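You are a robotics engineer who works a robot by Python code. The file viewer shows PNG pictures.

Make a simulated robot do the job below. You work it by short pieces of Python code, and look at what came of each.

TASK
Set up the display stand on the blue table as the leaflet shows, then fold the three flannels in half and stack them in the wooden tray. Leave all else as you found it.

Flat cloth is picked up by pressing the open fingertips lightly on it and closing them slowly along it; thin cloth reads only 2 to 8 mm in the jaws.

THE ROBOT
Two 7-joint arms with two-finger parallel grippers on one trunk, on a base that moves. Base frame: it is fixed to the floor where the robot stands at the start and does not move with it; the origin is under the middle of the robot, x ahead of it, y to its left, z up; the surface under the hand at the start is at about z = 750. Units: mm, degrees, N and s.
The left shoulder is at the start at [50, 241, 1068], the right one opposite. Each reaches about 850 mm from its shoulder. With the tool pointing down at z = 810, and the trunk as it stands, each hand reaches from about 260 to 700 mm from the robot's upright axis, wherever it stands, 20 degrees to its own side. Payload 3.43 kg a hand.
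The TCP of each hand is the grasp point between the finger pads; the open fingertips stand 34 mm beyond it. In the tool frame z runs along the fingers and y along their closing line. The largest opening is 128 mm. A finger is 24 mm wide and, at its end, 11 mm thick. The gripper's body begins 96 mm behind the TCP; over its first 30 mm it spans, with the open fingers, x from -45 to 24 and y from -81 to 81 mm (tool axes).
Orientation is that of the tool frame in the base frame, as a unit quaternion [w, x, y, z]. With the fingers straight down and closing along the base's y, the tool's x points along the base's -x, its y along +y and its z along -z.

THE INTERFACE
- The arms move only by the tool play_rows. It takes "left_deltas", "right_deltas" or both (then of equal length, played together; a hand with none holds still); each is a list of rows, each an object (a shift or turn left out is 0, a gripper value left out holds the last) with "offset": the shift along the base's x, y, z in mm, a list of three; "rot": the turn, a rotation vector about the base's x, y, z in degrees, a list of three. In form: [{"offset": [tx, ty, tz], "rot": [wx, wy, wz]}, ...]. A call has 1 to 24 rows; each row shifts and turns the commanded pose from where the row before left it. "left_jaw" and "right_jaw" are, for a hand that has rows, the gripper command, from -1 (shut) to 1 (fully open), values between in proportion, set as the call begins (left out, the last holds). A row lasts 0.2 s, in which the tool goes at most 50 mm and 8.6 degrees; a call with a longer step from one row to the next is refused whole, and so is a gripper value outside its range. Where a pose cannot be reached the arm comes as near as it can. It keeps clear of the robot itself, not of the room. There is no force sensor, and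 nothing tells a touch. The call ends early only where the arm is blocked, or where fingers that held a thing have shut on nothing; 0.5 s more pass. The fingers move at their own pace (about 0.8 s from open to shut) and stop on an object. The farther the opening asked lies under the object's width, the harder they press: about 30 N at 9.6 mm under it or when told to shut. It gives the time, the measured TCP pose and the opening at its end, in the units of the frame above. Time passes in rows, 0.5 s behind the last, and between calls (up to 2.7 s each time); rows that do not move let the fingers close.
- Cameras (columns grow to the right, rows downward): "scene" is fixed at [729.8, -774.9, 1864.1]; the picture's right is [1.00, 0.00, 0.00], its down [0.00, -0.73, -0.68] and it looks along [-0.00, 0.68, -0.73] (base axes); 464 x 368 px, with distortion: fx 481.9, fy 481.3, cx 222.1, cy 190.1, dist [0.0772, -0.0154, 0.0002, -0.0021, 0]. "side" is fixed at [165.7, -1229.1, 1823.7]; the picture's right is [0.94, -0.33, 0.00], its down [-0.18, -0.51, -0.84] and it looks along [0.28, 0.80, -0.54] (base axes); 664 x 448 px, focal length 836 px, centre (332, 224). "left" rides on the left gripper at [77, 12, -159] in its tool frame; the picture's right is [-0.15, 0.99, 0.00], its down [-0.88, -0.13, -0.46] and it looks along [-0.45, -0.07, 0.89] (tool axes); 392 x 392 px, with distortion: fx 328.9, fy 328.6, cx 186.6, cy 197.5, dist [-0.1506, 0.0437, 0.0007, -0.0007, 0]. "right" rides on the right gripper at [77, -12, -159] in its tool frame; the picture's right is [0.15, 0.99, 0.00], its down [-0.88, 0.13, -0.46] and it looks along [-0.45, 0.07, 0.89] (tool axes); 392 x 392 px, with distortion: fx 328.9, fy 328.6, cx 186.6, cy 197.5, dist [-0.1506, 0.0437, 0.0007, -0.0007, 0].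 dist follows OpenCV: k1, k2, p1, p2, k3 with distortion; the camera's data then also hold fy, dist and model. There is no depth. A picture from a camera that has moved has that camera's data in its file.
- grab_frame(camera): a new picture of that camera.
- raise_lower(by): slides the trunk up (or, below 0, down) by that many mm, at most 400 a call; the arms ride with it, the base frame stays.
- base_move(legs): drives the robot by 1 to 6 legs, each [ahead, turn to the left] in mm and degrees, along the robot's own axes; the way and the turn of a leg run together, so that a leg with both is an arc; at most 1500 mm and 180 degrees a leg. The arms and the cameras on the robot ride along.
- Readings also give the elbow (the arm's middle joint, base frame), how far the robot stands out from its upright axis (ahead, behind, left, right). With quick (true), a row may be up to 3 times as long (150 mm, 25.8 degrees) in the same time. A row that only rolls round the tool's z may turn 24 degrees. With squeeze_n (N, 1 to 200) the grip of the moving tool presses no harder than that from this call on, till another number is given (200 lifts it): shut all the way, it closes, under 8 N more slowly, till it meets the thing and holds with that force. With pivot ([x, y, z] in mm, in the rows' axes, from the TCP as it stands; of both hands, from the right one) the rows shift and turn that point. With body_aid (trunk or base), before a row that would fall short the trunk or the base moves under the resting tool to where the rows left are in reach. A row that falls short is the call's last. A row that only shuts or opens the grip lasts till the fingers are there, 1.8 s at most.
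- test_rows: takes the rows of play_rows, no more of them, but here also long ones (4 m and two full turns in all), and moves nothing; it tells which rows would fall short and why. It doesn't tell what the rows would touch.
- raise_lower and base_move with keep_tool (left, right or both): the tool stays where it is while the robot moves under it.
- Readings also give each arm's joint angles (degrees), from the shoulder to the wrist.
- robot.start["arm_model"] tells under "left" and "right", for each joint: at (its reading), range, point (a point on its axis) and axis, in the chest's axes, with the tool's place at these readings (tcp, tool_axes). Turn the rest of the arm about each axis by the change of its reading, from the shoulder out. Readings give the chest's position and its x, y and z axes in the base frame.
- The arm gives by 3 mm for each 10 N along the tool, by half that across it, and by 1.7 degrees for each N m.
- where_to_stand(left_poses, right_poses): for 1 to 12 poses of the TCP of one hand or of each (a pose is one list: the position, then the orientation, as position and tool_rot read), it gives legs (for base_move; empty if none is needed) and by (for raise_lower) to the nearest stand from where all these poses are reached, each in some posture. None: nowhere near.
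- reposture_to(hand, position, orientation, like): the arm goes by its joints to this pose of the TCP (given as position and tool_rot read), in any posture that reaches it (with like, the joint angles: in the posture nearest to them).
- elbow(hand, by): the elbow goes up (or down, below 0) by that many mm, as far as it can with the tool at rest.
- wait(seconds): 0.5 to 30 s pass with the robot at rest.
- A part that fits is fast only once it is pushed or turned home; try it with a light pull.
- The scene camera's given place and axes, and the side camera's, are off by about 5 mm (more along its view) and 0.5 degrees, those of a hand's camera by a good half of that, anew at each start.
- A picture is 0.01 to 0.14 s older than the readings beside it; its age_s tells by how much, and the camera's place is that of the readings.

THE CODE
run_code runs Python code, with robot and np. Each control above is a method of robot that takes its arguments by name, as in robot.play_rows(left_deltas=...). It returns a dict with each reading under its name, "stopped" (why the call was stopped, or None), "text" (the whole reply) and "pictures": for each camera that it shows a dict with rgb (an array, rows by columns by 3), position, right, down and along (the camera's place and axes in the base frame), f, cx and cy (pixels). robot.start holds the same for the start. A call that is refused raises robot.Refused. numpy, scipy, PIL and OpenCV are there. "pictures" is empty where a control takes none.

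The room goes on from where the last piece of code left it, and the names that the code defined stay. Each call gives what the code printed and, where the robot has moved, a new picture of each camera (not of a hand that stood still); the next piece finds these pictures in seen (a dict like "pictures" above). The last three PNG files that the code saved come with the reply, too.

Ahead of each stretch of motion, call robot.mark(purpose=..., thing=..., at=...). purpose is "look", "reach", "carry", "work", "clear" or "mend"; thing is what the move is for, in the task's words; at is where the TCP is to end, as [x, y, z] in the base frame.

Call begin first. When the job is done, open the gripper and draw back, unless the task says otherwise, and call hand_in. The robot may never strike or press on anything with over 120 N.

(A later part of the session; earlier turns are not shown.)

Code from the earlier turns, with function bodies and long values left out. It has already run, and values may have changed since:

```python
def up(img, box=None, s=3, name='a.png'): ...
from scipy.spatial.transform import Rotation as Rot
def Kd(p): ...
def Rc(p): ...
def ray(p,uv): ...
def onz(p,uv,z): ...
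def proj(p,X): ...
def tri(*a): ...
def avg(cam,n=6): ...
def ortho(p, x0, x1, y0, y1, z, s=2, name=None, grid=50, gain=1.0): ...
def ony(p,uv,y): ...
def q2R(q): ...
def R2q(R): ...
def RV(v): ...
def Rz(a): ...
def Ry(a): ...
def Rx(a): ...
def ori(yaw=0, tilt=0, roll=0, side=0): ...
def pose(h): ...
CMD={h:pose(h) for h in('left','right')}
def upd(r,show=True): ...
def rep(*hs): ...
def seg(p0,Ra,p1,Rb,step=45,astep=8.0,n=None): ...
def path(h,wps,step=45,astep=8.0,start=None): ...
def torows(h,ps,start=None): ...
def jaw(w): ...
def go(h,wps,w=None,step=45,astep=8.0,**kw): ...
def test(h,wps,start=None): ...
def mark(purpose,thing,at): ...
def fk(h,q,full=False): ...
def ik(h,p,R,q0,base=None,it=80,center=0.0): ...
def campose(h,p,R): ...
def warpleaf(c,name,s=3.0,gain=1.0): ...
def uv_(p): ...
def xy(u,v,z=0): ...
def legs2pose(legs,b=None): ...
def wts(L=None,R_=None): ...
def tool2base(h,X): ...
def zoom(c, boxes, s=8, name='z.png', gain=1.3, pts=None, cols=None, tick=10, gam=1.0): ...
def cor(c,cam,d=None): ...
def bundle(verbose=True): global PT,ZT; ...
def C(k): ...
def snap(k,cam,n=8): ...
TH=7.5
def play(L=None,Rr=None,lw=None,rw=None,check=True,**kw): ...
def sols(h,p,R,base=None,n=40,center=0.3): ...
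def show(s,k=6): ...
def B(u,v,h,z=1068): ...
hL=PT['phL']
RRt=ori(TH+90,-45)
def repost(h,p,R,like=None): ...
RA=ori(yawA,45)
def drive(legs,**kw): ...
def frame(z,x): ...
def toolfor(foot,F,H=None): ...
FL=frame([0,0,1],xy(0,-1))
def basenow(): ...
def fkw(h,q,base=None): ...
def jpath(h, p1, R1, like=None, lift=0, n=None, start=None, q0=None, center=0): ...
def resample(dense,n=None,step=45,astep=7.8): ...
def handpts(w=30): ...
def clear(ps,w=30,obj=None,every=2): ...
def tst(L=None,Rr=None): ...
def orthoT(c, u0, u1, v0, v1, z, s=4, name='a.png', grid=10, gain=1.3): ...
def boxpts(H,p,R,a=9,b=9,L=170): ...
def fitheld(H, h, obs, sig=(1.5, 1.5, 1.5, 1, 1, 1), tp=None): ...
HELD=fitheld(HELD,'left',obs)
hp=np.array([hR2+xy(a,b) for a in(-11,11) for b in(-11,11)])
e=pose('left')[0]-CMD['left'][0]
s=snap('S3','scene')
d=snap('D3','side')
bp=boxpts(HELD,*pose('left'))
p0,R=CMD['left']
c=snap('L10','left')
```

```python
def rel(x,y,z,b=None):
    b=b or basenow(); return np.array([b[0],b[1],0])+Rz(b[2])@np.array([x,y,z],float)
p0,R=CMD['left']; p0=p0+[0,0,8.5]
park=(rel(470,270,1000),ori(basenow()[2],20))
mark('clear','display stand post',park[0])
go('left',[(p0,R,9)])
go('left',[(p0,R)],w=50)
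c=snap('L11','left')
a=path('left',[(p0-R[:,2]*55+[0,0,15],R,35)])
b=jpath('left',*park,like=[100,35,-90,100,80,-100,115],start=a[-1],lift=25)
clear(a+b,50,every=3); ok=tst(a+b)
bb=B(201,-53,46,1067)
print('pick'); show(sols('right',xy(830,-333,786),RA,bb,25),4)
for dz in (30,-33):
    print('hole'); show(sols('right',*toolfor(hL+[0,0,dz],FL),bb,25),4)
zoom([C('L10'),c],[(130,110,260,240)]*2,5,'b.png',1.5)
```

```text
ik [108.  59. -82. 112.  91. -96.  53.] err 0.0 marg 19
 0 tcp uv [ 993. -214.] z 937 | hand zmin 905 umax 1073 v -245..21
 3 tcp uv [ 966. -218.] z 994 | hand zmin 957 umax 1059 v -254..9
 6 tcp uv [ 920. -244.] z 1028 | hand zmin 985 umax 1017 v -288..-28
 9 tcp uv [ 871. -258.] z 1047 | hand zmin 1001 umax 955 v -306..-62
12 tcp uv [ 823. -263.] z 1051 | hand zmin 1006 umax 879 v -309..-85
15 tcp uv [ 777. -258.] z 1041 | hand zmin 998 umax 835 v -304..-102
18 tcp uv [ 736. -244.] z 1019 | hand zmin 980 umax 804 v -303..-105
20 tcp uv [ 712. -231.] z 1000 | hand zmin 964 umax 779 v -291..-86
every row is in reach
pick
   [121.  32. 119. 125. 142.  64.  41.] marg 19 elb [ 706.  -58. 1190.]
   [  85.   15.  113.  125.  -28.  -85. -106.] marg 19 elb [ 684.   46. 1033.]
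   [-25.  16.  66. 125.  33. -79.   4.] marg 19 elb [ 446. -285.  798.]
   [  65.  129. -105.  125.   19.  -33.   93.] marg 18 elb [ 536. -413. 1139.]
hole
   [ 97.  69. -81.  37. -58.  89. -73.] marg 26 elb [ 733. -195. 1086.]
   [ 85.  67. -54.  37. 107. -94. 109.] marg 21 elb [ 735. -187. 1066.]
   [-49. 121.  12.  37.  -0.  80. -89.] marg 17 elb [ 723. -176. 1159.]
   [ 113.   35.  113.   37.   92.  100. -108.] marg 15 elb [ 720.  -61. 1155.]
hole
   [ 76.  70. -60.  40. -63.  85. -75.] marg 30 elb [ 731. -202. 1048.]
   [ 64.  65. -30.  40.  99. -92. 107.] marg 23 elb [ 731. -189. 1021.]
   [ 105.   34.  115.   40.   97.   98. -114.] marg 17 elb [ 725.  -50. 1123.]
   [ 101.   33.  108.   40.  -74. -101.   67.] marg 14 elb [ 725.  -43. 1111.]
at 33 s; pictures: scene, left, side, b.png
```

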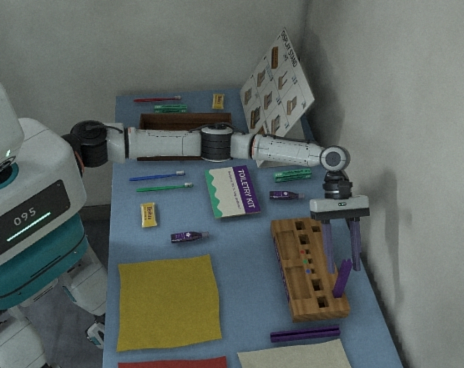

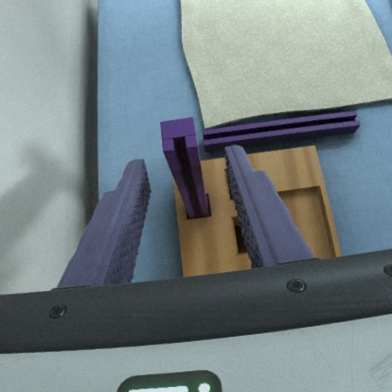

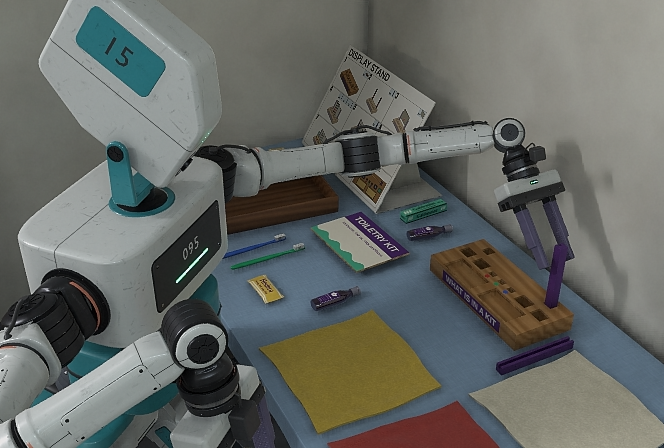

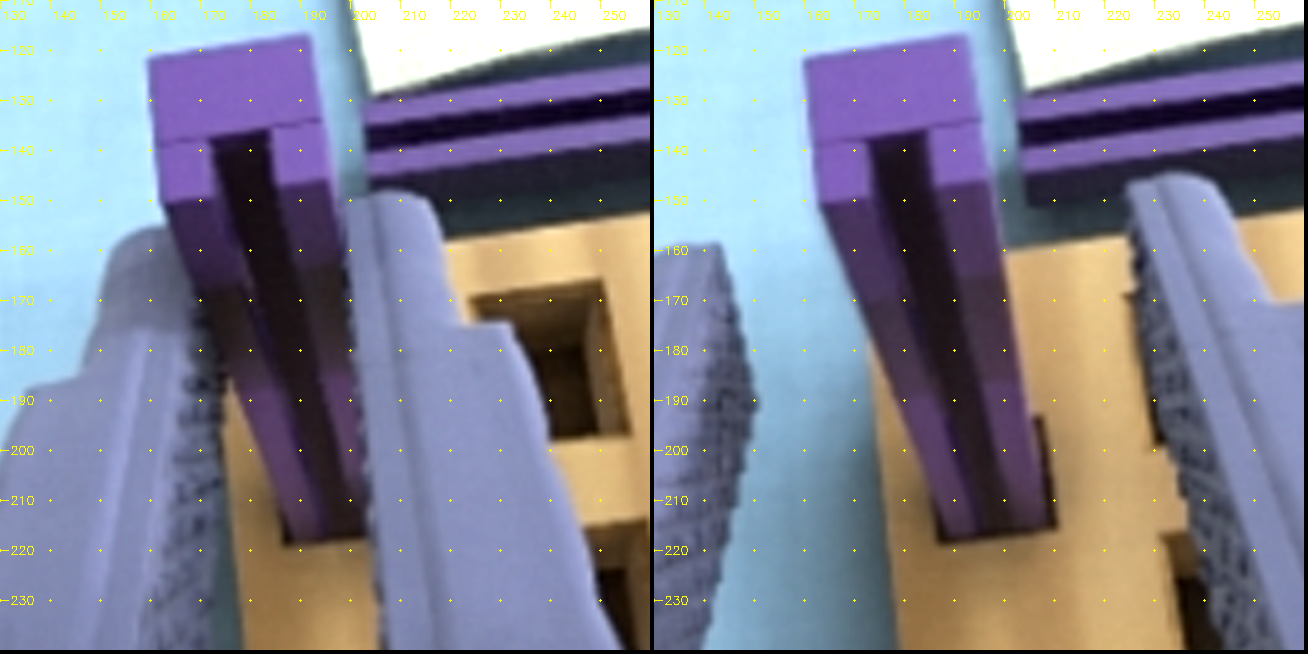

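```python
orthoT(C('L11'),790,1000,-370,-290,768.5,6,'a.png')
bn=basenow()
pr=path('right',[(rel(605,-280,905),ori(bn[2],45),45,len(a+b))])
play(a+b,pr,rw=30); rep()
mark('reach','second display stand post',xy(830,-333,786))
drive([[0,TH-bn[2]]]); rep()
c=snap('R3','right')
orthoT(c,780,1030,-400,-230,768.5,5,'b.png')
```

```text
left [ 736.2 -135.3 1000.4] err [-0.1  0.4  0.4] [-0.1  0.1 -0.2] w 50.0 q [  94.   58.  -66.  113.   86. -103.   53.] elb [704.0, 189.0, 1094.0]
right [ 476.8 -640.4  905.8] err [ 0.2 -0.7  0.8] [-0.1  0.1  0.2] w 30.1 q [  88.   59.  -88.  108. -128.   63. -122.] elb [52.0, -554.0, 1068.0]
t 37.5 base [205.9, -26.5, -41.2] chest [205.8, -30.5, 1072.6]
base [201.3, -30.3, 7.8] uv [196. -56.] rel 0.3 chest [205.9, -30.6, 1072.6] out [640.0, 280.0, 560.0, 560.0]
left [ 634.2  299.7 1000.6] err [0. 0. 0.] [0. 0. 0.] w 50.0 q [  94.   58.  -66.  113.   86. -103.   53.] elb [369.0, 489.0, 1094.0]
right [ 842.7 -228.2  905.1] err [0. 0. 0.] [0. 0. 0.] w 30.1 q [  88.   59.  -88.  108. -128.   64. -122.] elb [498.0, -491.0, 1068.0]
t 40.1 base [201.3, -30.3, 7.8] chest [205.9, -30.6, 1072.6]
at 40 s; pictures: scene, right, left, side, a.png, b.png
```

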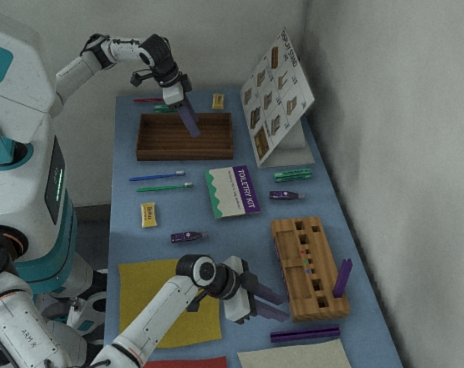

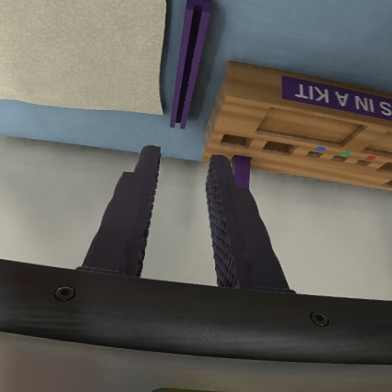

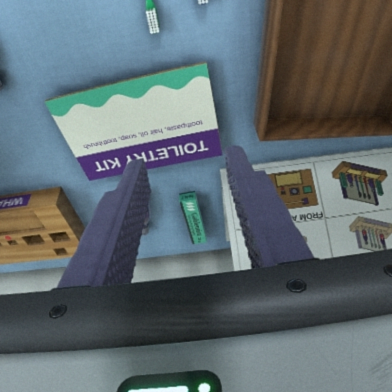

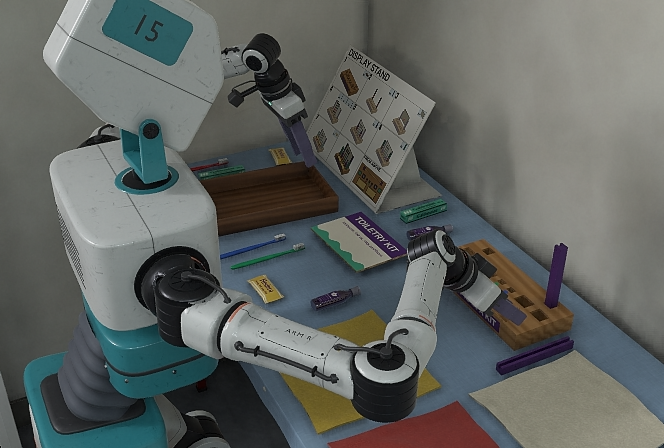

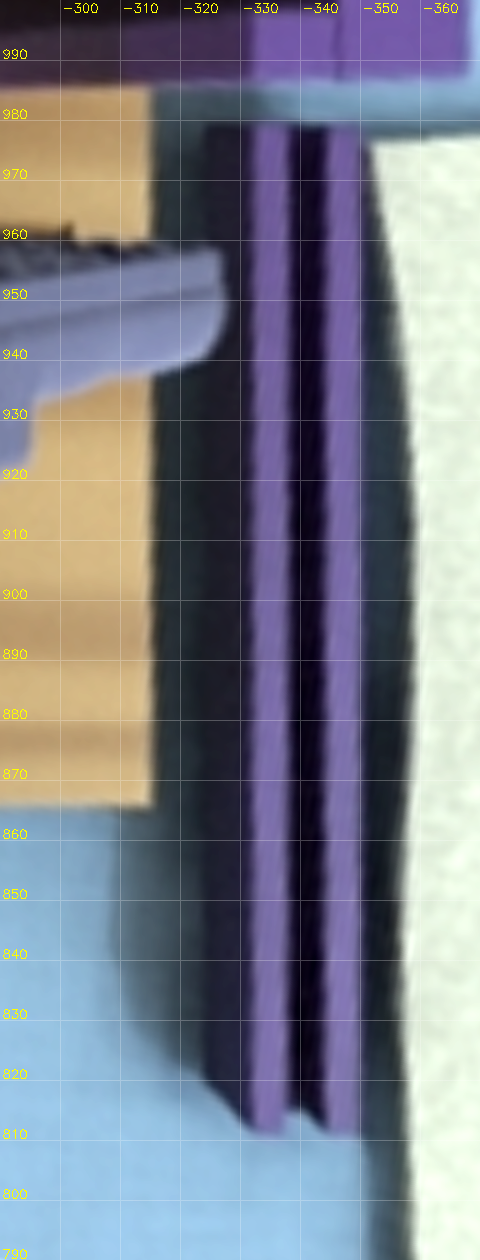

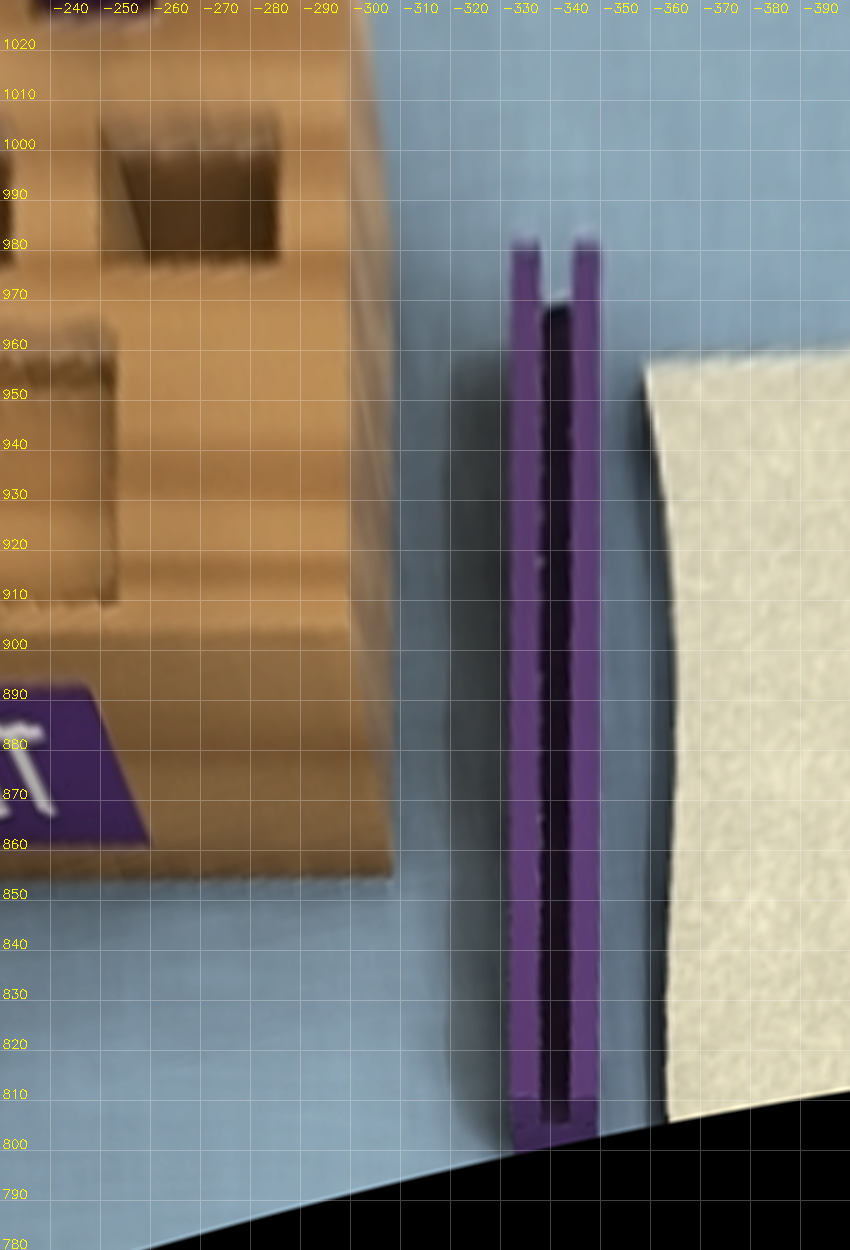

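```python
RB=ori(TH-0.05,45); gB=xy(830.5,-341,785.5)
go('right',[(gB+[0,0,25]-xy(8,0),RB),(gB,RB,14)],w=27); rep('right')
go('right',[(None,None)],w=0); rep('right')
GB=pose('right')
HELD_A=HELD
HELD=(GB[1].T@(xy(980.5,-341,759.7)-GB[0]),GB[1].T@frame(-xy(1,0),[0,0,1]))
mark('carry','second display stand post',toolfor(hL+[0,0,-32],FL)[0])
go('right',[(gB+[0,0,20],None,20),(gB+xy(-40,0,70),None),(gB+xy(-110,0,170),None)]); rep('right')
c=snap('R4','right'); bp=boxpts(HELD,*pose('right')); print(proj(c,bp).round(1))
zoom(c,[(140,100,230,240)],8,'a.png',1.5,proj(c,bp))
```

```text
right [ 868.4 -228.9  785.1] err [ 0.5  0.8 -0.4] [-0.2  0.1 -0.2] w 26.9 q [  75.   53.  -92.   97. -142.   51. -116.] elb [512.0, -471.0, 1020.0]
t 41.5 base [201.3, -30.3, 7.8] chest [205.8, -30.5, 1072.7]
right [ 868.2 -228.7  785.3] err [ 0.3  1.  -0.2] [-0.2  0.1 -0.2] w 17.1 q [  75.   53.  -92.   98. -142.   51. -115.] elb [512.0, -471.0, 1020.0]
t 42.2 base [201.3, -30.3, 7.8] chest [205.8, -30.5, 1072.6]
right [ 758.5 -243.2  954.9] err [-0.3  0.8 -0.6] [-0.2  0.2 -0.1] w 17.1 q [  93.   69.  -83.  127. -122.   74. -119.] elb [452.0, -526.0, 1082.0]
t 43.9 base [201.3, -30.3, 7.8] chest [206.1, -30.5, 1073.6]
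[[178.8 224.2]
 [160.5 221.8]
 [162.9 204.2]
 [180.9 206.7]
 [205.9 148.9]
 [169.4 143.6]
 [174.  112.1]
 [209.  117.4]]
at 44 s; pictures: scene, right, side, a.png
```

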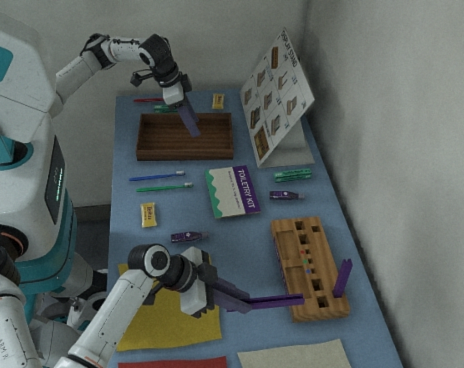

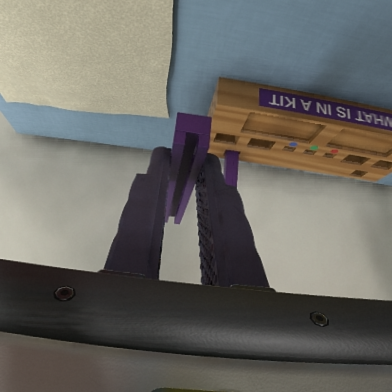

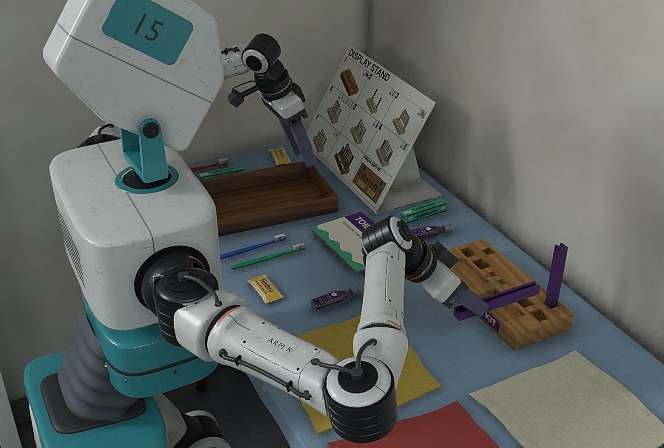

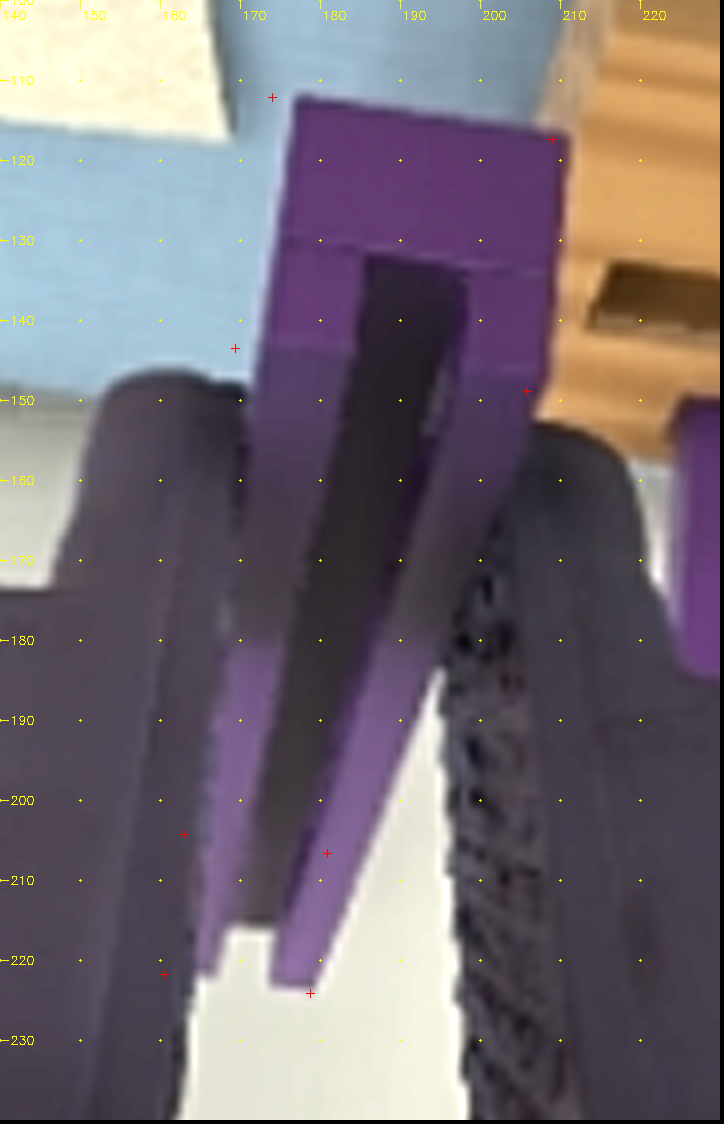

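```python
obs=[(c,(9,9,170),(208.2,147.3),.5),(c,(9,-9,170),(172.4,142.7),.4),(c,(-9,-9,170),(176.8,111.8),.4),(c,(-9,9,170),(211.3,116.6),.4),(c,(9,9,0),(179.2,223.6),.3)]
HELD=fitheld(HELD,'right',obs,sig=(1.5,1.5,1,.7,.7,.7))
drive([[0,45]]); rep()
hL2=xy(992.5,-51,790.3)
p,R=toolfor(hL2+[0,0,30],FL)
ps=jpath('right',p,R,[97,69,-81,37,-58,89,-73],lift=10)
clear(ps,18,HELD[0]); tst(None,ps+path('right',[toolfor(hL2+[0,0,-34],FL)],start=ps[-1]))
```

```text
shift [-0.73  0.36 -0.8  -0.32 -0.13  0.27] res [[0.3, 0.6], [-0.1, -0.1], [-0.2, -0.4], [0.0, 0.0], [0.0, 0.0]]
base [207.7, -30.3, 52.7] uv [202. -57.] rel 45.2 chest [205.8, -30.4, 1073.6] out [550.0, 280.0, 560.0, 590.0]
left [ 274.4  506.3 1000.3] err [0. 0. 0.] [0. 0. 0.] w 50.0 q [  94.   58.  -66.  113.   86. -103.   53.] elb [-47.0, 452.0, 1094.0]
right [747.4 210.6 955.4] err [0. 0. 0.] [0. 0. 0.] w 17.1 q [  92.   70.  -83.  127. -122.   73. -119.] elb [730.0, -209.0, 1082.0]
t 46.6 base [207.7, -30.3, 52.7] chest [205.8, -30.4, 1073.6]
ik [ 95.  68. -81.  37. -56.  87. -73.] err 0.0 marg 28
 0 tcp uv [789. 103.] z 951 | hand zmin 918 umax 823 v -72..141 | obj [[902.0, 200.0, 918.0]]
 2 tcp uv [824.  86.] z 945 | hand zmin 910 umax 856 v -70..132 | obj [[948.0, 159.0, 895.0]]
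 4 tcp uv [854.  67.] z 941 | hand zmin 904 umax 880 v -78..114 | obj [[981.0, 116.0, 872.0]]
 6 tcp uv [879.  47.] z 938 | hand zmin 900 umax 900 v -90..97 | obj [[1001.0, 75.0, 851.0]]
 8 tcp uv [900.  28.] z 937 | hand zmin 900 umax 941 v -107..78 | obj [[1011.0, 39.0, 833.0]]
10 tcp uv [918.  10.] z 938 | hand zmin 901 umax 982 v -135..53 | obj [[1013.0, 8.0, 818.0]]
12 tcp uv [935.  -8.] z 941 | hand zmin 903 umax 1015 v -169..24 | obj [[1009.0, -16.0, 808.0]]
14 tcp uv [951. -26.] z 946 | hand zmin 909 umax 1041 v -205..6 | obj [[1002.0, -33.0, 803.0]]
16 tcp uv [967. -45.] z 954 | hand zmin 918 umax 1059 v -245..-12 | obj [[996.0, -43.0, 805.0]]
18 tcp uv [984. -66.] z 964 | hand zmin 931 umax 1070 v -292..-34 | obj [[993.0, -49.0, 813.0]]
19 tcp uv [992. -78.] z 970 | hand zmin 938 umax 1072 v -315..-45 | obj [[993.0, -51.0, 820.0]]
every row is in reach
at 47 s; pictures: scene, right, left, side
```

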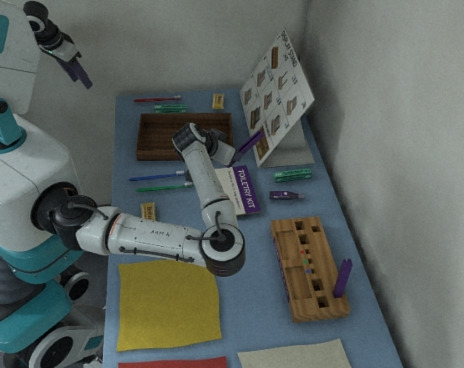

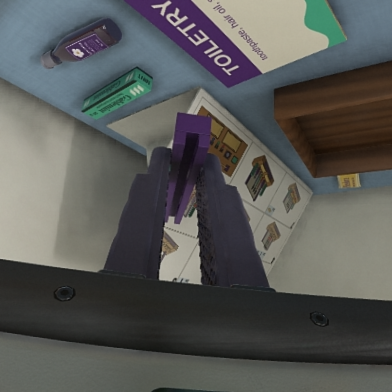

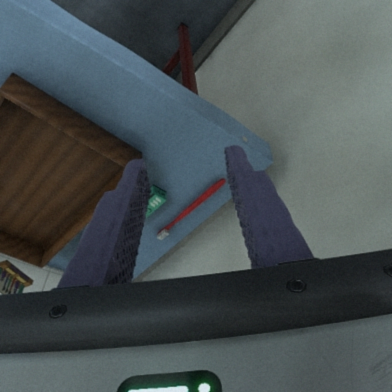

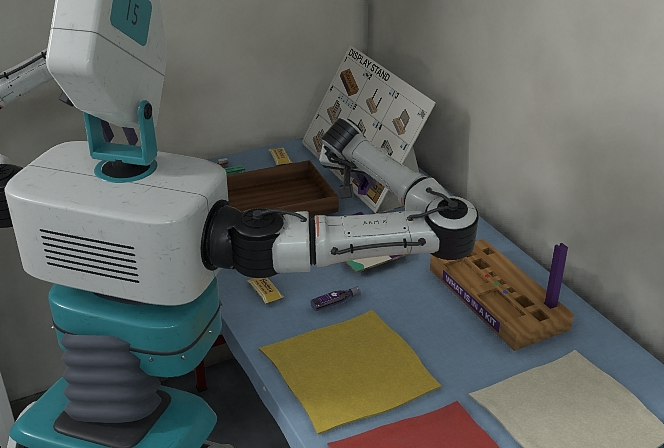

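```python
snap('R5','right'); snap('L12','left')
p,R=toolfor(hL2+xy(0,14,22),FL)
ps=jpath('right',p,R,[97,69,-81,37,-58,89,-73],lift=28)
clear(ps,18,HELD[0],every=3)
play(None,ps); rep('right')
c=snap('R6','right')
orthoT(c,865,1030,-90,20,790.3,7,'a.png')
zoom(c,[(0,0,392,300)],4,'b.png',1.3,proj(c,np.array([PT[k] for k in('phL','blue','green','red','bFL','bNL')])))
```

```text
ik [ 94.  68. -81.  39. -56.  85. -73.] err 0.0 marg 30
 0 tcp uv [788. 104.] z 954 | hand zmin 920 umax 822 v -72..141 | obj [[901.0, 200.0, 920.0]]
 3 tcp uv [837.  79.] z 951 | hand zmin 915 umax 866 v -72..126 | obj [[962.0, 141.0, 891.0]]
 6 tcp uv [875.  52.] z 951 | hand zmin 913 umax 896 v -88..100 | obj [[996.0, 82.0, 863.0]]
 9 tcp uv [905.  26.] z 951 | hand zmin 914 umax 958 v -115..72 | obj [[1007.0, 32.0, 838.0]]
12 tcp uv [931.   1.] z 952 | hand zmin 914 umax 1012 v -162..34 | obj [[1004.0, -4.0, 818.0]]
15 tcp uv [956. -24.] z 954 | hand zmin 917 umax 1049 v -214..9 | obj [[996.0, -25.0, 807.0]]
18 tcp uv [983. -53.] z 959 | hand zmin 926 umax 1069 v -279..-20 | obj [[992.0, -35.0, 808.0]]
19 tcp uv [992. -64.] z 962 | hand zmin 930 umax 1072 v -301..-31 | obj [[993.0, -37.0, 812.0]]
right [992.2  66.7 962.9] err [0.3 0.3 0.3] [-0.   0.1 -0.1] w 17.1 q [ 86.  67. -66.  38. -64.  88. -71.] elb [734.0, -193.0, 1073.0]
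t 51.0 base [207.7, -30.3, 52.7] chest [205.8, -30.3, 1073.6]
at 51 s; pictures: scene, right, side, a.png, b.png
```

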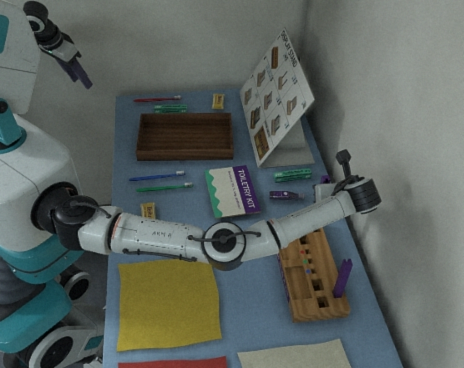

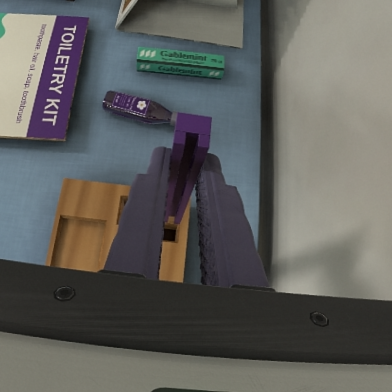

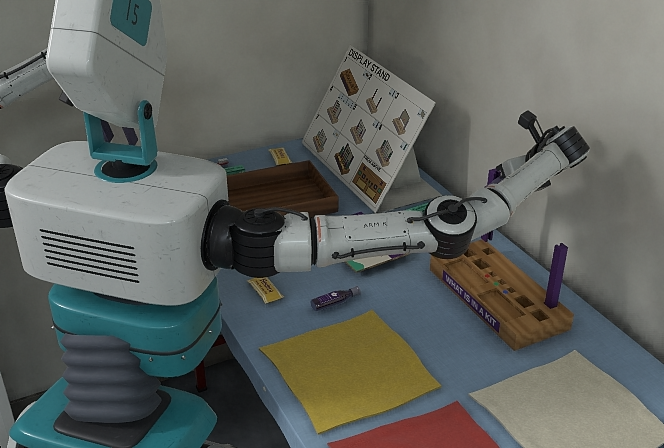

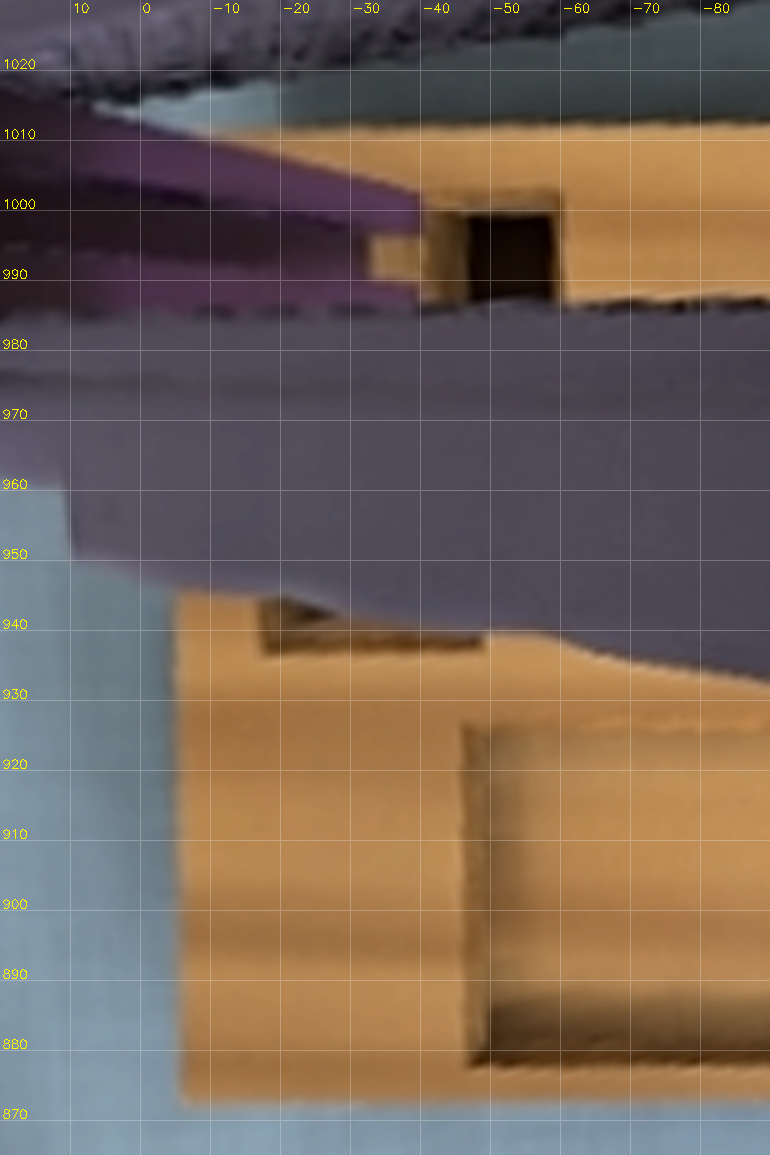

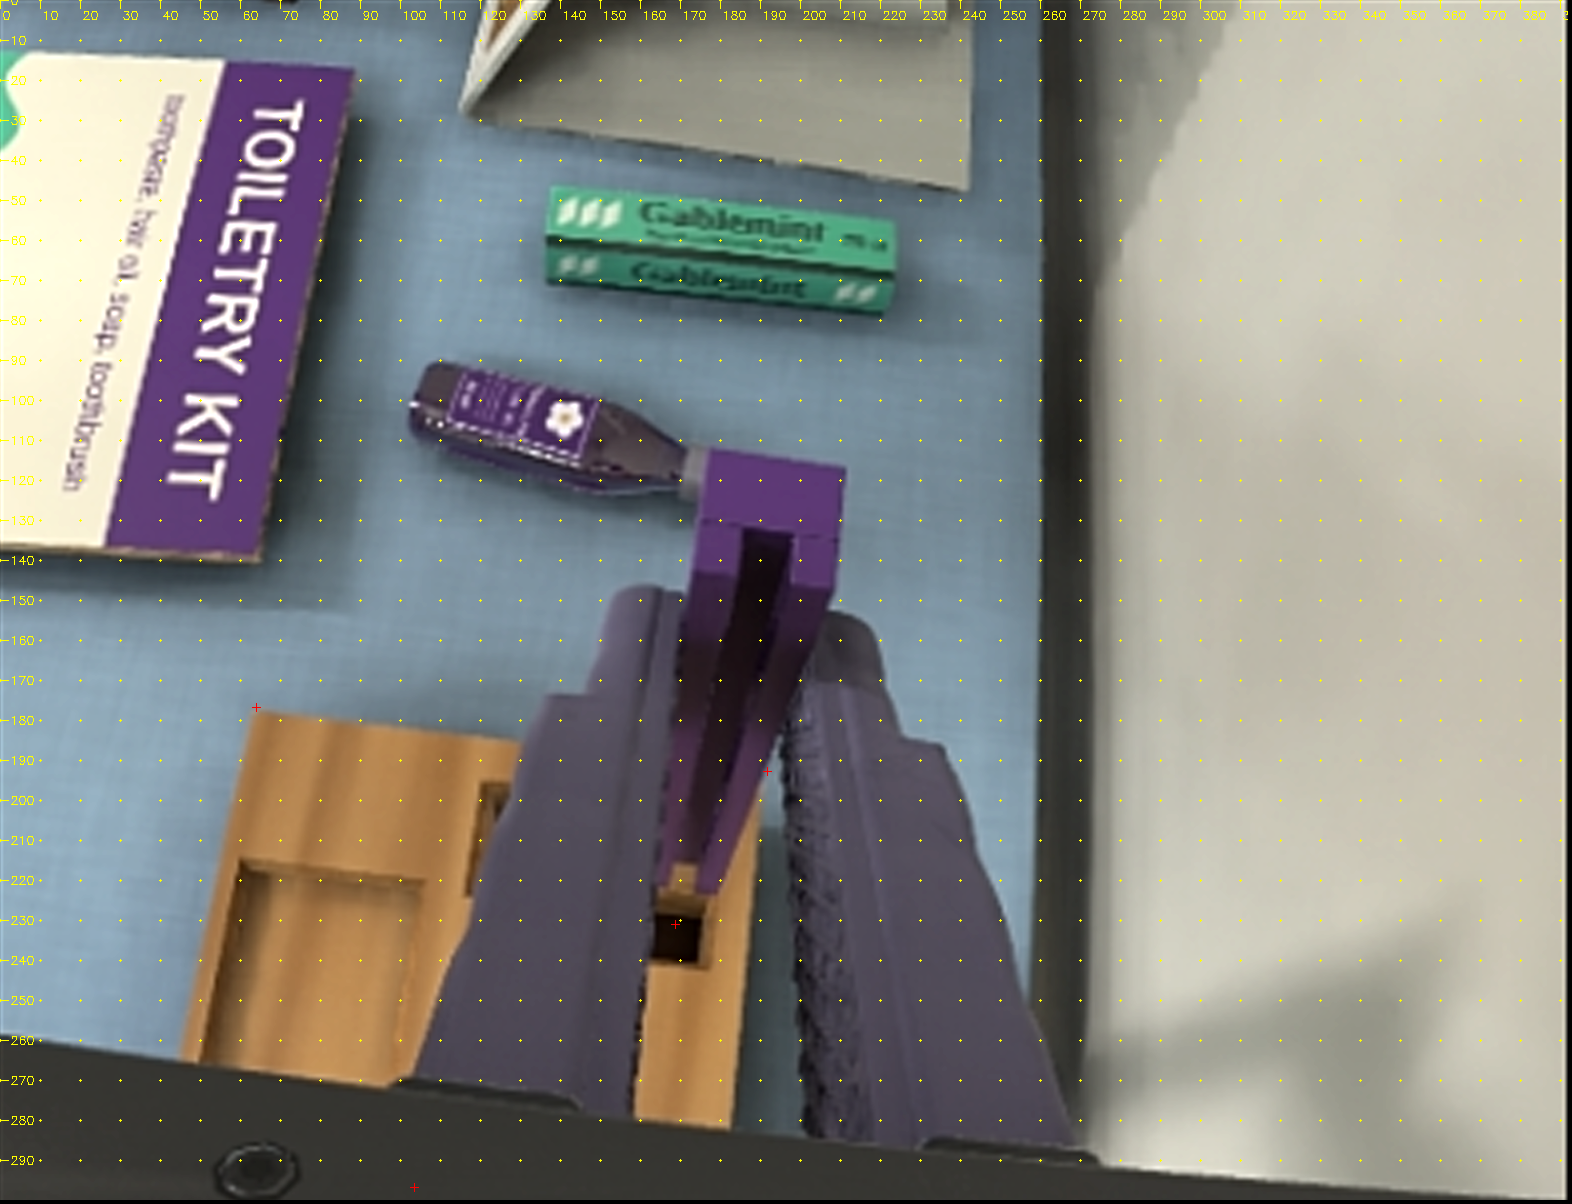

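```python
hL2=xy(992.4,-50.2,790.3)
p,R=toolfor(hL2,FL)
go('right',[(p+[0,0,8],R,12),(p+[0,0,-12],R,7)]); rep('right')
e=pose('right')[0]-CMD['right'][0]
if e[2]<1.5:
    go('right',[(p+[0,0,-30],R,9),(p+[0,0,-36],R,3)]); rep('right')
c=snap('R7','right')
zoom([C('R6'),c],[(140,100,230,250)]*2,6,'b.png',1.5)
print(boxpts(HELD,*pose('right'))[:,2].round(1))
```

```text
right [993.3  53.5 928.6] err [-0.3  0.2 -0. ] [0.4 0.1 0.1] w 17.1 q [ 80.  69. -65.  40. -61.  85. -75.] elb [731.0, -206.0, 1060.0]
t 52.2 base [207.7, -30.2, 52.7] chest [205.9, -30.4, 1073.6]
right [993.6  53.6 908.5] err [0.  0.3 3.9] [ 0.4  0.1 -0.1] w 17.1 q [ 80.  69. -70.  39. -56.  82. -77.] elb [730.0, -207.0, 1057.0]
t 53.2 base [207.7, -30.3, 52.7] chest [205.2, -30.6, 1073.5]
[758.3 758.3 758.4 758.4 928.3 928.3 928.4 928.4]
at 53 s; pictures: scene, right, side, b.png
```

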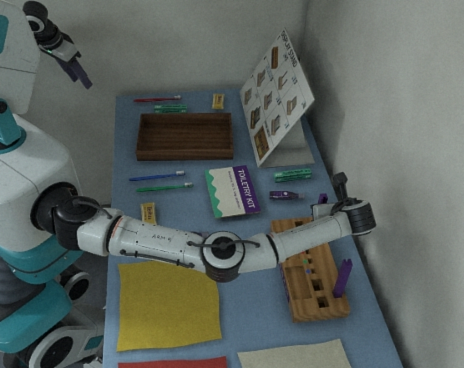

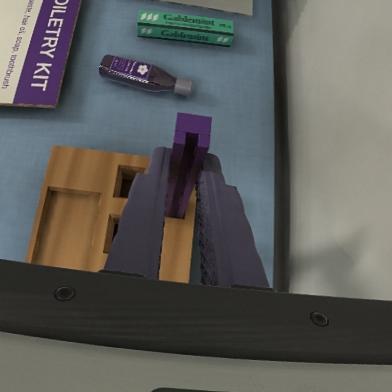

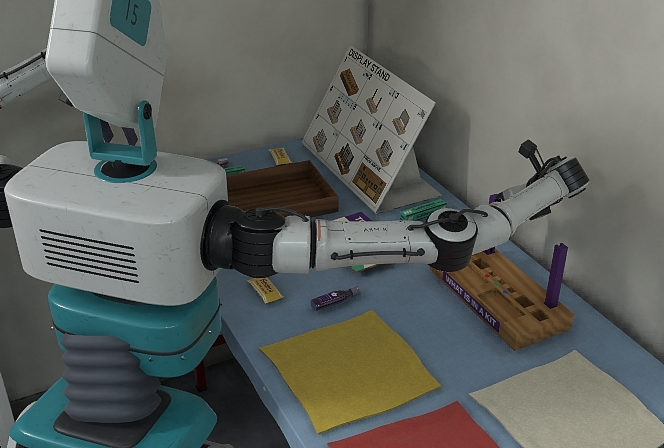

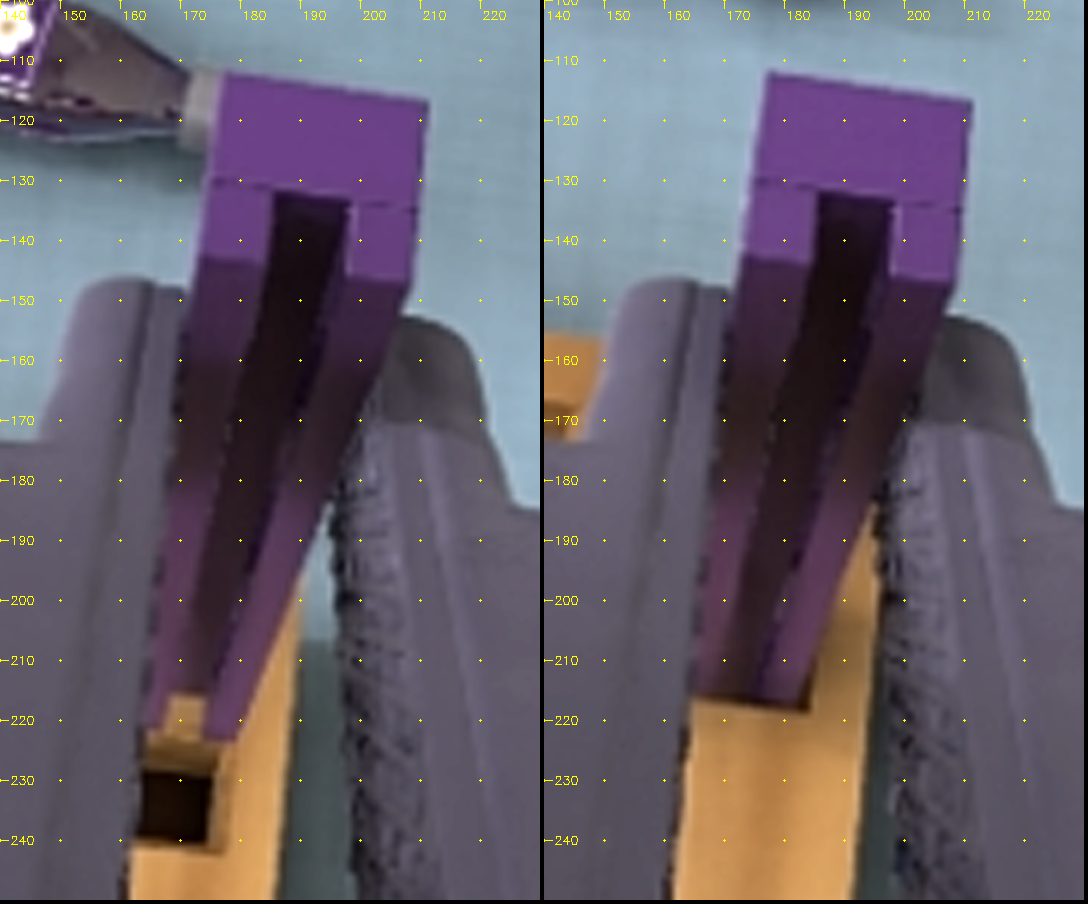

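```python
p0,R=CMD['right']; p0=p0+[0,0,3.6]
mark('clear','second display stand post',p0-R[:,2]*55+[0,0,15])
go('right',[(p0,R)],w=46); rep('right')
snap('R8','right')
SC=np.mean([PT[k] for k in('sNL','sNR','sFL','sFR')],0); SY=11.3
sa=Rz(SY)@[1,0,0]; sb=Rz(SY)@[0,1,0]; ez=np.array([0,0,1.])
for u in[(193.6,90.8),(205,89.4),(75,113),(84.6,111.8)]:
    X=onz(C('L2'),u,ZT)-SC; print('batten',round(X@sa,1),round(X@sb,1))
for k in('sNL','sNR','sFL','sFR'): X=PT[k]-SC; print(k,round(X@sa,1),round(X@sb,1))
def tool(z,x): # tool z and x directions
    return frame(z,x)
bb=B(201,-53,20,1073)
zt_=sb*np.cos(np.radians(18))-ez*np.sin(np.radians(18))
gS=SC+sb*(100.5-201*np.cos(np.radians(18))); gS[2]=815
for sg in(1,-1):
    Rp=tool(zt_,sg*sa); print('pinch',sg); show(sols('right',gS,Rp,bb,20),4)
    Ru=tool(xy(0,1),sg*ez); print('handover'); show(sols('right',xy(590,-60,950),Ru,bb,20),4)
print('left take'); show(sols('left',xy(590,95,1020),RRt,bb,20),4)
print('left press'); show(sols('left',SC+sb*85+[0,0,28],ori(SY,20),bb,20),4)
for z in(1075,925):
    print('left insert'); show(sols('left',xy(992.5,-100,z),RRt,B(201,-53,-47,1140),20),3)
```

```text
right [993.9  53.2 908.3] err [ 0.3 -0.1  0.1] [-0.   0.   0.1] w 46.2 q [ 80.  69. -70.  40. -57.  82. -77.] elb [730.0, -207.0, 1058.0]
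t 54.0 base [207.7, -30.3, 52.7] chest [205.8, -30.5, 1073.3]
batten -62.2 50.6
batten -61.0 60.3
batten -61.5 -58.1
batten -59.6 -49.6
sNL -68.9 100.9
sNR -69.1 -100.5
sFL 68.8 100.4
sFR 69.2 -100.7
pinch 1
   [ 64.  44. -82.  73. -26.  42.  -2.] marg 65 elb [ 645. -294.  970.]
   [ 43.  35. -43.  73. -63.  55.  16.] marg 58 elb [ 606. -277.  891.]
   [ 35.  25. -22.  73. -82.  67.  20.] marg 48 elb [ 578. -243.  852.]
   [  34.   21.  -16.   73.   93.  -71. -160.] marg 12 elb [ 570. -228.  842.]
handover
   [-12.  34.  13. 131. -67.  59. -57.] marg 13 elb [ 415. -391.  821.]
   [-13.  41.  11. 131. 118. -54. 120.] marg 13 elb [ 425. -415.  842.]
   [ -44.   97.   13.  131.   31.   33. -144.] marg 13 elb [ 542. -470. 1089.]
   [-18.  70.   0. 131. -25.  32. -92.] marg 13 elb [ 484. -482.  966.]
pinch -1
   [ 34.  22. -18.  73.  95. -70.  20.] marg 45 elb [ 572. -233.  845.]
   [  86.   40. -121.   73.   18.   40.  151.] marg 21 elb [ 667. -269. 1046.]
   [  93.   36. -135.   73. -145.  -44.  -39.] marg 12 elb [ 671. -248. 1074.]
   [  36.   25.  -23.   73.  -81.   67. -160.] marg 12 elb [ 579. -244.  852.]
handover
   [-14.  43.  10. 131. -61.  52. 119.] marg 13 elb [ 429. -422.  849.]
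   [ -39.  103.    5.  131. -139.  -37. -153.] marg 13 elb [ 554. -457. 1116.]
   [ -9.  26.  16. 131. 108. -68. -53.] marg 13 elb [ 404. -352.  796.]
   [-38. 106.   2. 131.  45.  40.  23.] marg 13 elb [ 561. -449. 1130.]
left take
   [ 91.  34. -71.  94. -54.  79. -47.] marg 36 elb [ 304.  474. 1084.]
   [ 90.  34. -69.  94. 124. -80. 134.] marg 35 elb [ 306.  473. 1079.]
   [-63. 146.  73.  94. 152. -64. 115.] marg 1 elb [ 278.  463. 1191.]
left press
   [ 76.  16. -76.  67.  63. -77.  33.] marg 38 elb [ 371.  406. 1005.]
   [  88.   17.  -98.   67. -100.   65. -142.] marg 30 elb [ 376.  412. 1062.]
left insert
   [ 97.  63. -74.  38. -64.  88. -65.] marg 27 elb [ 688.  238. 1165.]
   [ 87.  61. -50.  38. 101. -93. 117.] marg 22 elb [ 692.  227. 1145.]
   [ 114.   28.  112.   38.   95.   99. -102.] marg 16 elb [ 691.   99. 1240.]
left insert
   [ 83.  67. -90.  42. -43.  70. -78.] marg 40 elb [ 682.  253. 1123.]
   [ 56.  59. -27.  42.  97. -83. 109.] marg 32 elb [ 679.  235. 1061.]
   [  96.   28.  115.   42.  108.   93. -113.] marg 22 elb [ 705.   82. 1157.]
at 55 s; pictures: scene, right, side
```

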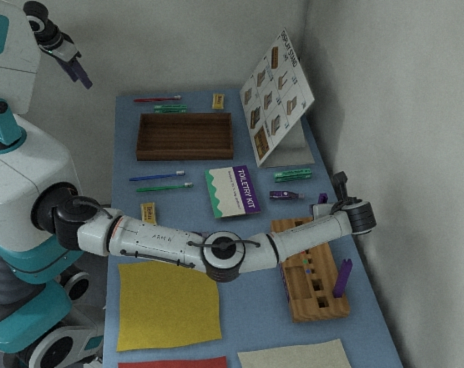

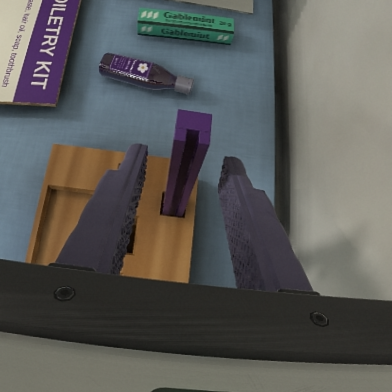

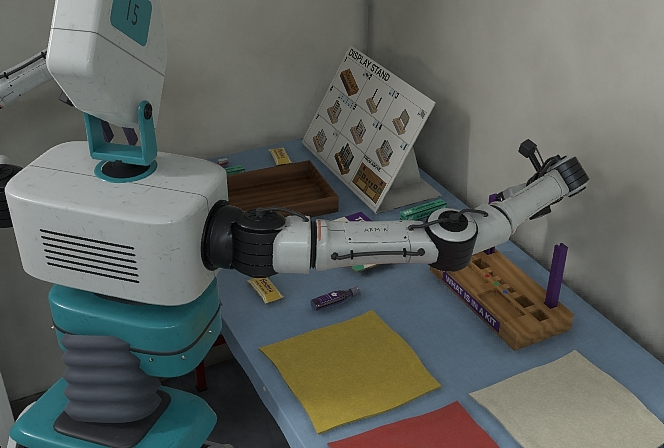

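```python
Rp=tool(zt_,sa)
gS=SC+sb*(100.6-203*np.cos(np.radians(17.3))); gS[2]=751.3+204*np.sin(np.radians(17.3))+2
preS=gS-zt_*65
p0,R=CMD['right']
a=path('right',[(p0-R[:,2]*50+[0,0,20],R,35),(p0-R[:,2]*50+xy(-90,0,30),R)])
b=path('right',[(xy(800,-45,900),Rot.from_rotvec(0.75*Rot.from_matrix(Rp@R.T).as_rotvec()).as_matrix()@R),(preS,Rp)],start=a[-1])
clear(a+b,56)
mark('reach','sign',gS)
play(None,a+b,rw=56); rep('right')
drive([[0,-25]],keep_tool='right'); rep()
c=snap('R9','right'); snap('L13','left')
```

```text
0 tcp uv [992. -95.] z 935 | hand zmin 904 umax 1072 v -332..-62
 2 tcp uv [ 962. -112.] z 966 | hand zmin 934 umax 1042 v -349..-80
 4 tcp uv [ 902. -112.] z 973 | hand zmin 941 umax 982 v -349..-80
 6 tcp uv [879. -97.] z 957 | hand zmin 919 umax 970 v -343..-61
 8 tcp uv [857. -82.] z 940 | hand zmin 896 umax 955 v -336..-42
10 tcp uv [834. -67.] z 924 | hand zmin 876 umax 953 v -331..-24
12 tcp uv [811. -52.] z 908 | hand zmin 858 umax 939 v -325..-8
14 tcp uv [796. -32.] z 878 | hand zmin 828 umax 923 v -310..11
16 tcp uv [789.  -6.] z 834 | hand zmin 786 umax 903 v -289..35
right [783.8  95.9 833.1] err [ 0.6 -0.7 -1. ] [ 0.2 -0.   0.3] w 56.0 q [ 62.  93. -96.  97.   7.  43. -30.] elb [676.0, -324.0, 1071.0]
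t 58.7 base [207.7, -30.3, 52.7] chest [205.8, -30.5, 1073.4]
base [201.2, -28.1, 27.4] uv [196. -54.] rel 19.9 chest [205.9, -30.4, 1072.6] out [620.0, 280.0, 560.0, 540.0]
left [ 495.7  426.4 1000.7] err [0. 0. 0.] [0. 0. 0.] w 50.0 q [  94.   57.  -65.  113.   86. -103.   53.] elb [183.0, 513.0, 1093.0]
right [784.2  95.4 833.4] err [0. 0. 0.] [0. 0. 0.] w 56.0 q [ 76.  52. -99.  76.  -8.  45. -14.] elb [646.0, -335.0, 1019.0]
t 62.9 base [201.2, -28.1, 27.4] chest [205.9, -30.4, 1072.6]
at 63 s; pictures: scene, right, left, side
```

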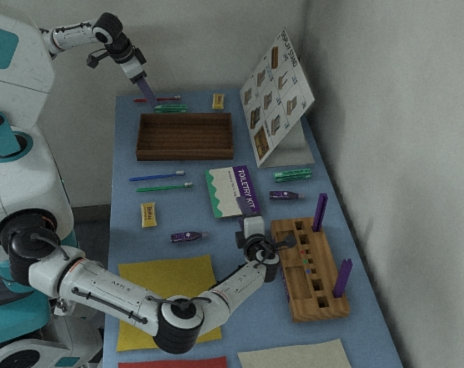

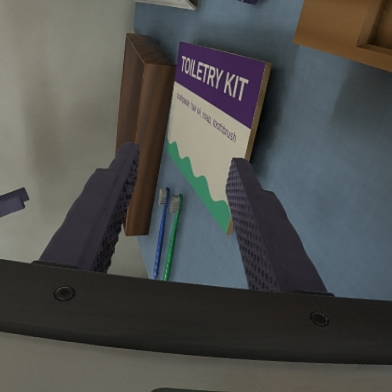

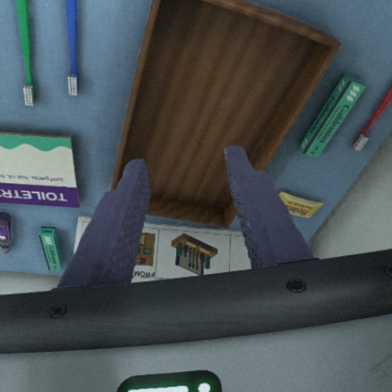

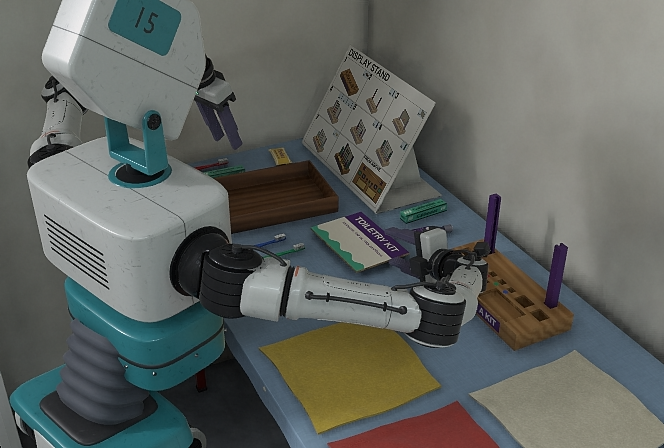

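```python
Rl=ori(SY,20); pS=SC+sb*90; pS[2]=794.2
mark('work','sign',pS)
go('left',[(pS+[0,0,60]-sa*20,Rl),(pS+[0,0,12],Rl,25),(pS,Rl,3)],w=0); rep('left')
c=snap('R10','right'); l=snap('L14','left'); s=snap('S4','scene'); d=snap('D4','side')
def cardpts(tilt):
    t=np.radians(tilt); o=SC+sb*100.6; o[2]=ZT; e=-sb*np.cos(t)+ez*np.sin(t); n=sb*np.sin(t)+ez*np.cos(t)
    return np.array([o+sa*a_+e*l_+n*4 for a_ in(-69,69) for l_ in(0,201.2)])
cp=cardpts(17.2)
zoom([c,l,s,d],[(100,0,330,290),(0,60,300,260),(190,150,280,230),(295,190,430,290)],3,'a.png',1.4,[proj(x,cp) for x in(c,l,s,d)],cols=2)
```

```text
left [734.5 336.6 796.9] err [-0.6 -0.2  2.7] [-0.2 -0.4  0.1] w 0.0 q [ 78.  17. -79.  66.  65. -75.  33.] elb [367.0, 408.0, 1012.0]
t 65.9 base [201.2, -28.1, 27.4] chest [205.4, -30.7, 1073.0]
at 66 s; pictures: scene, left, side, a.png
```

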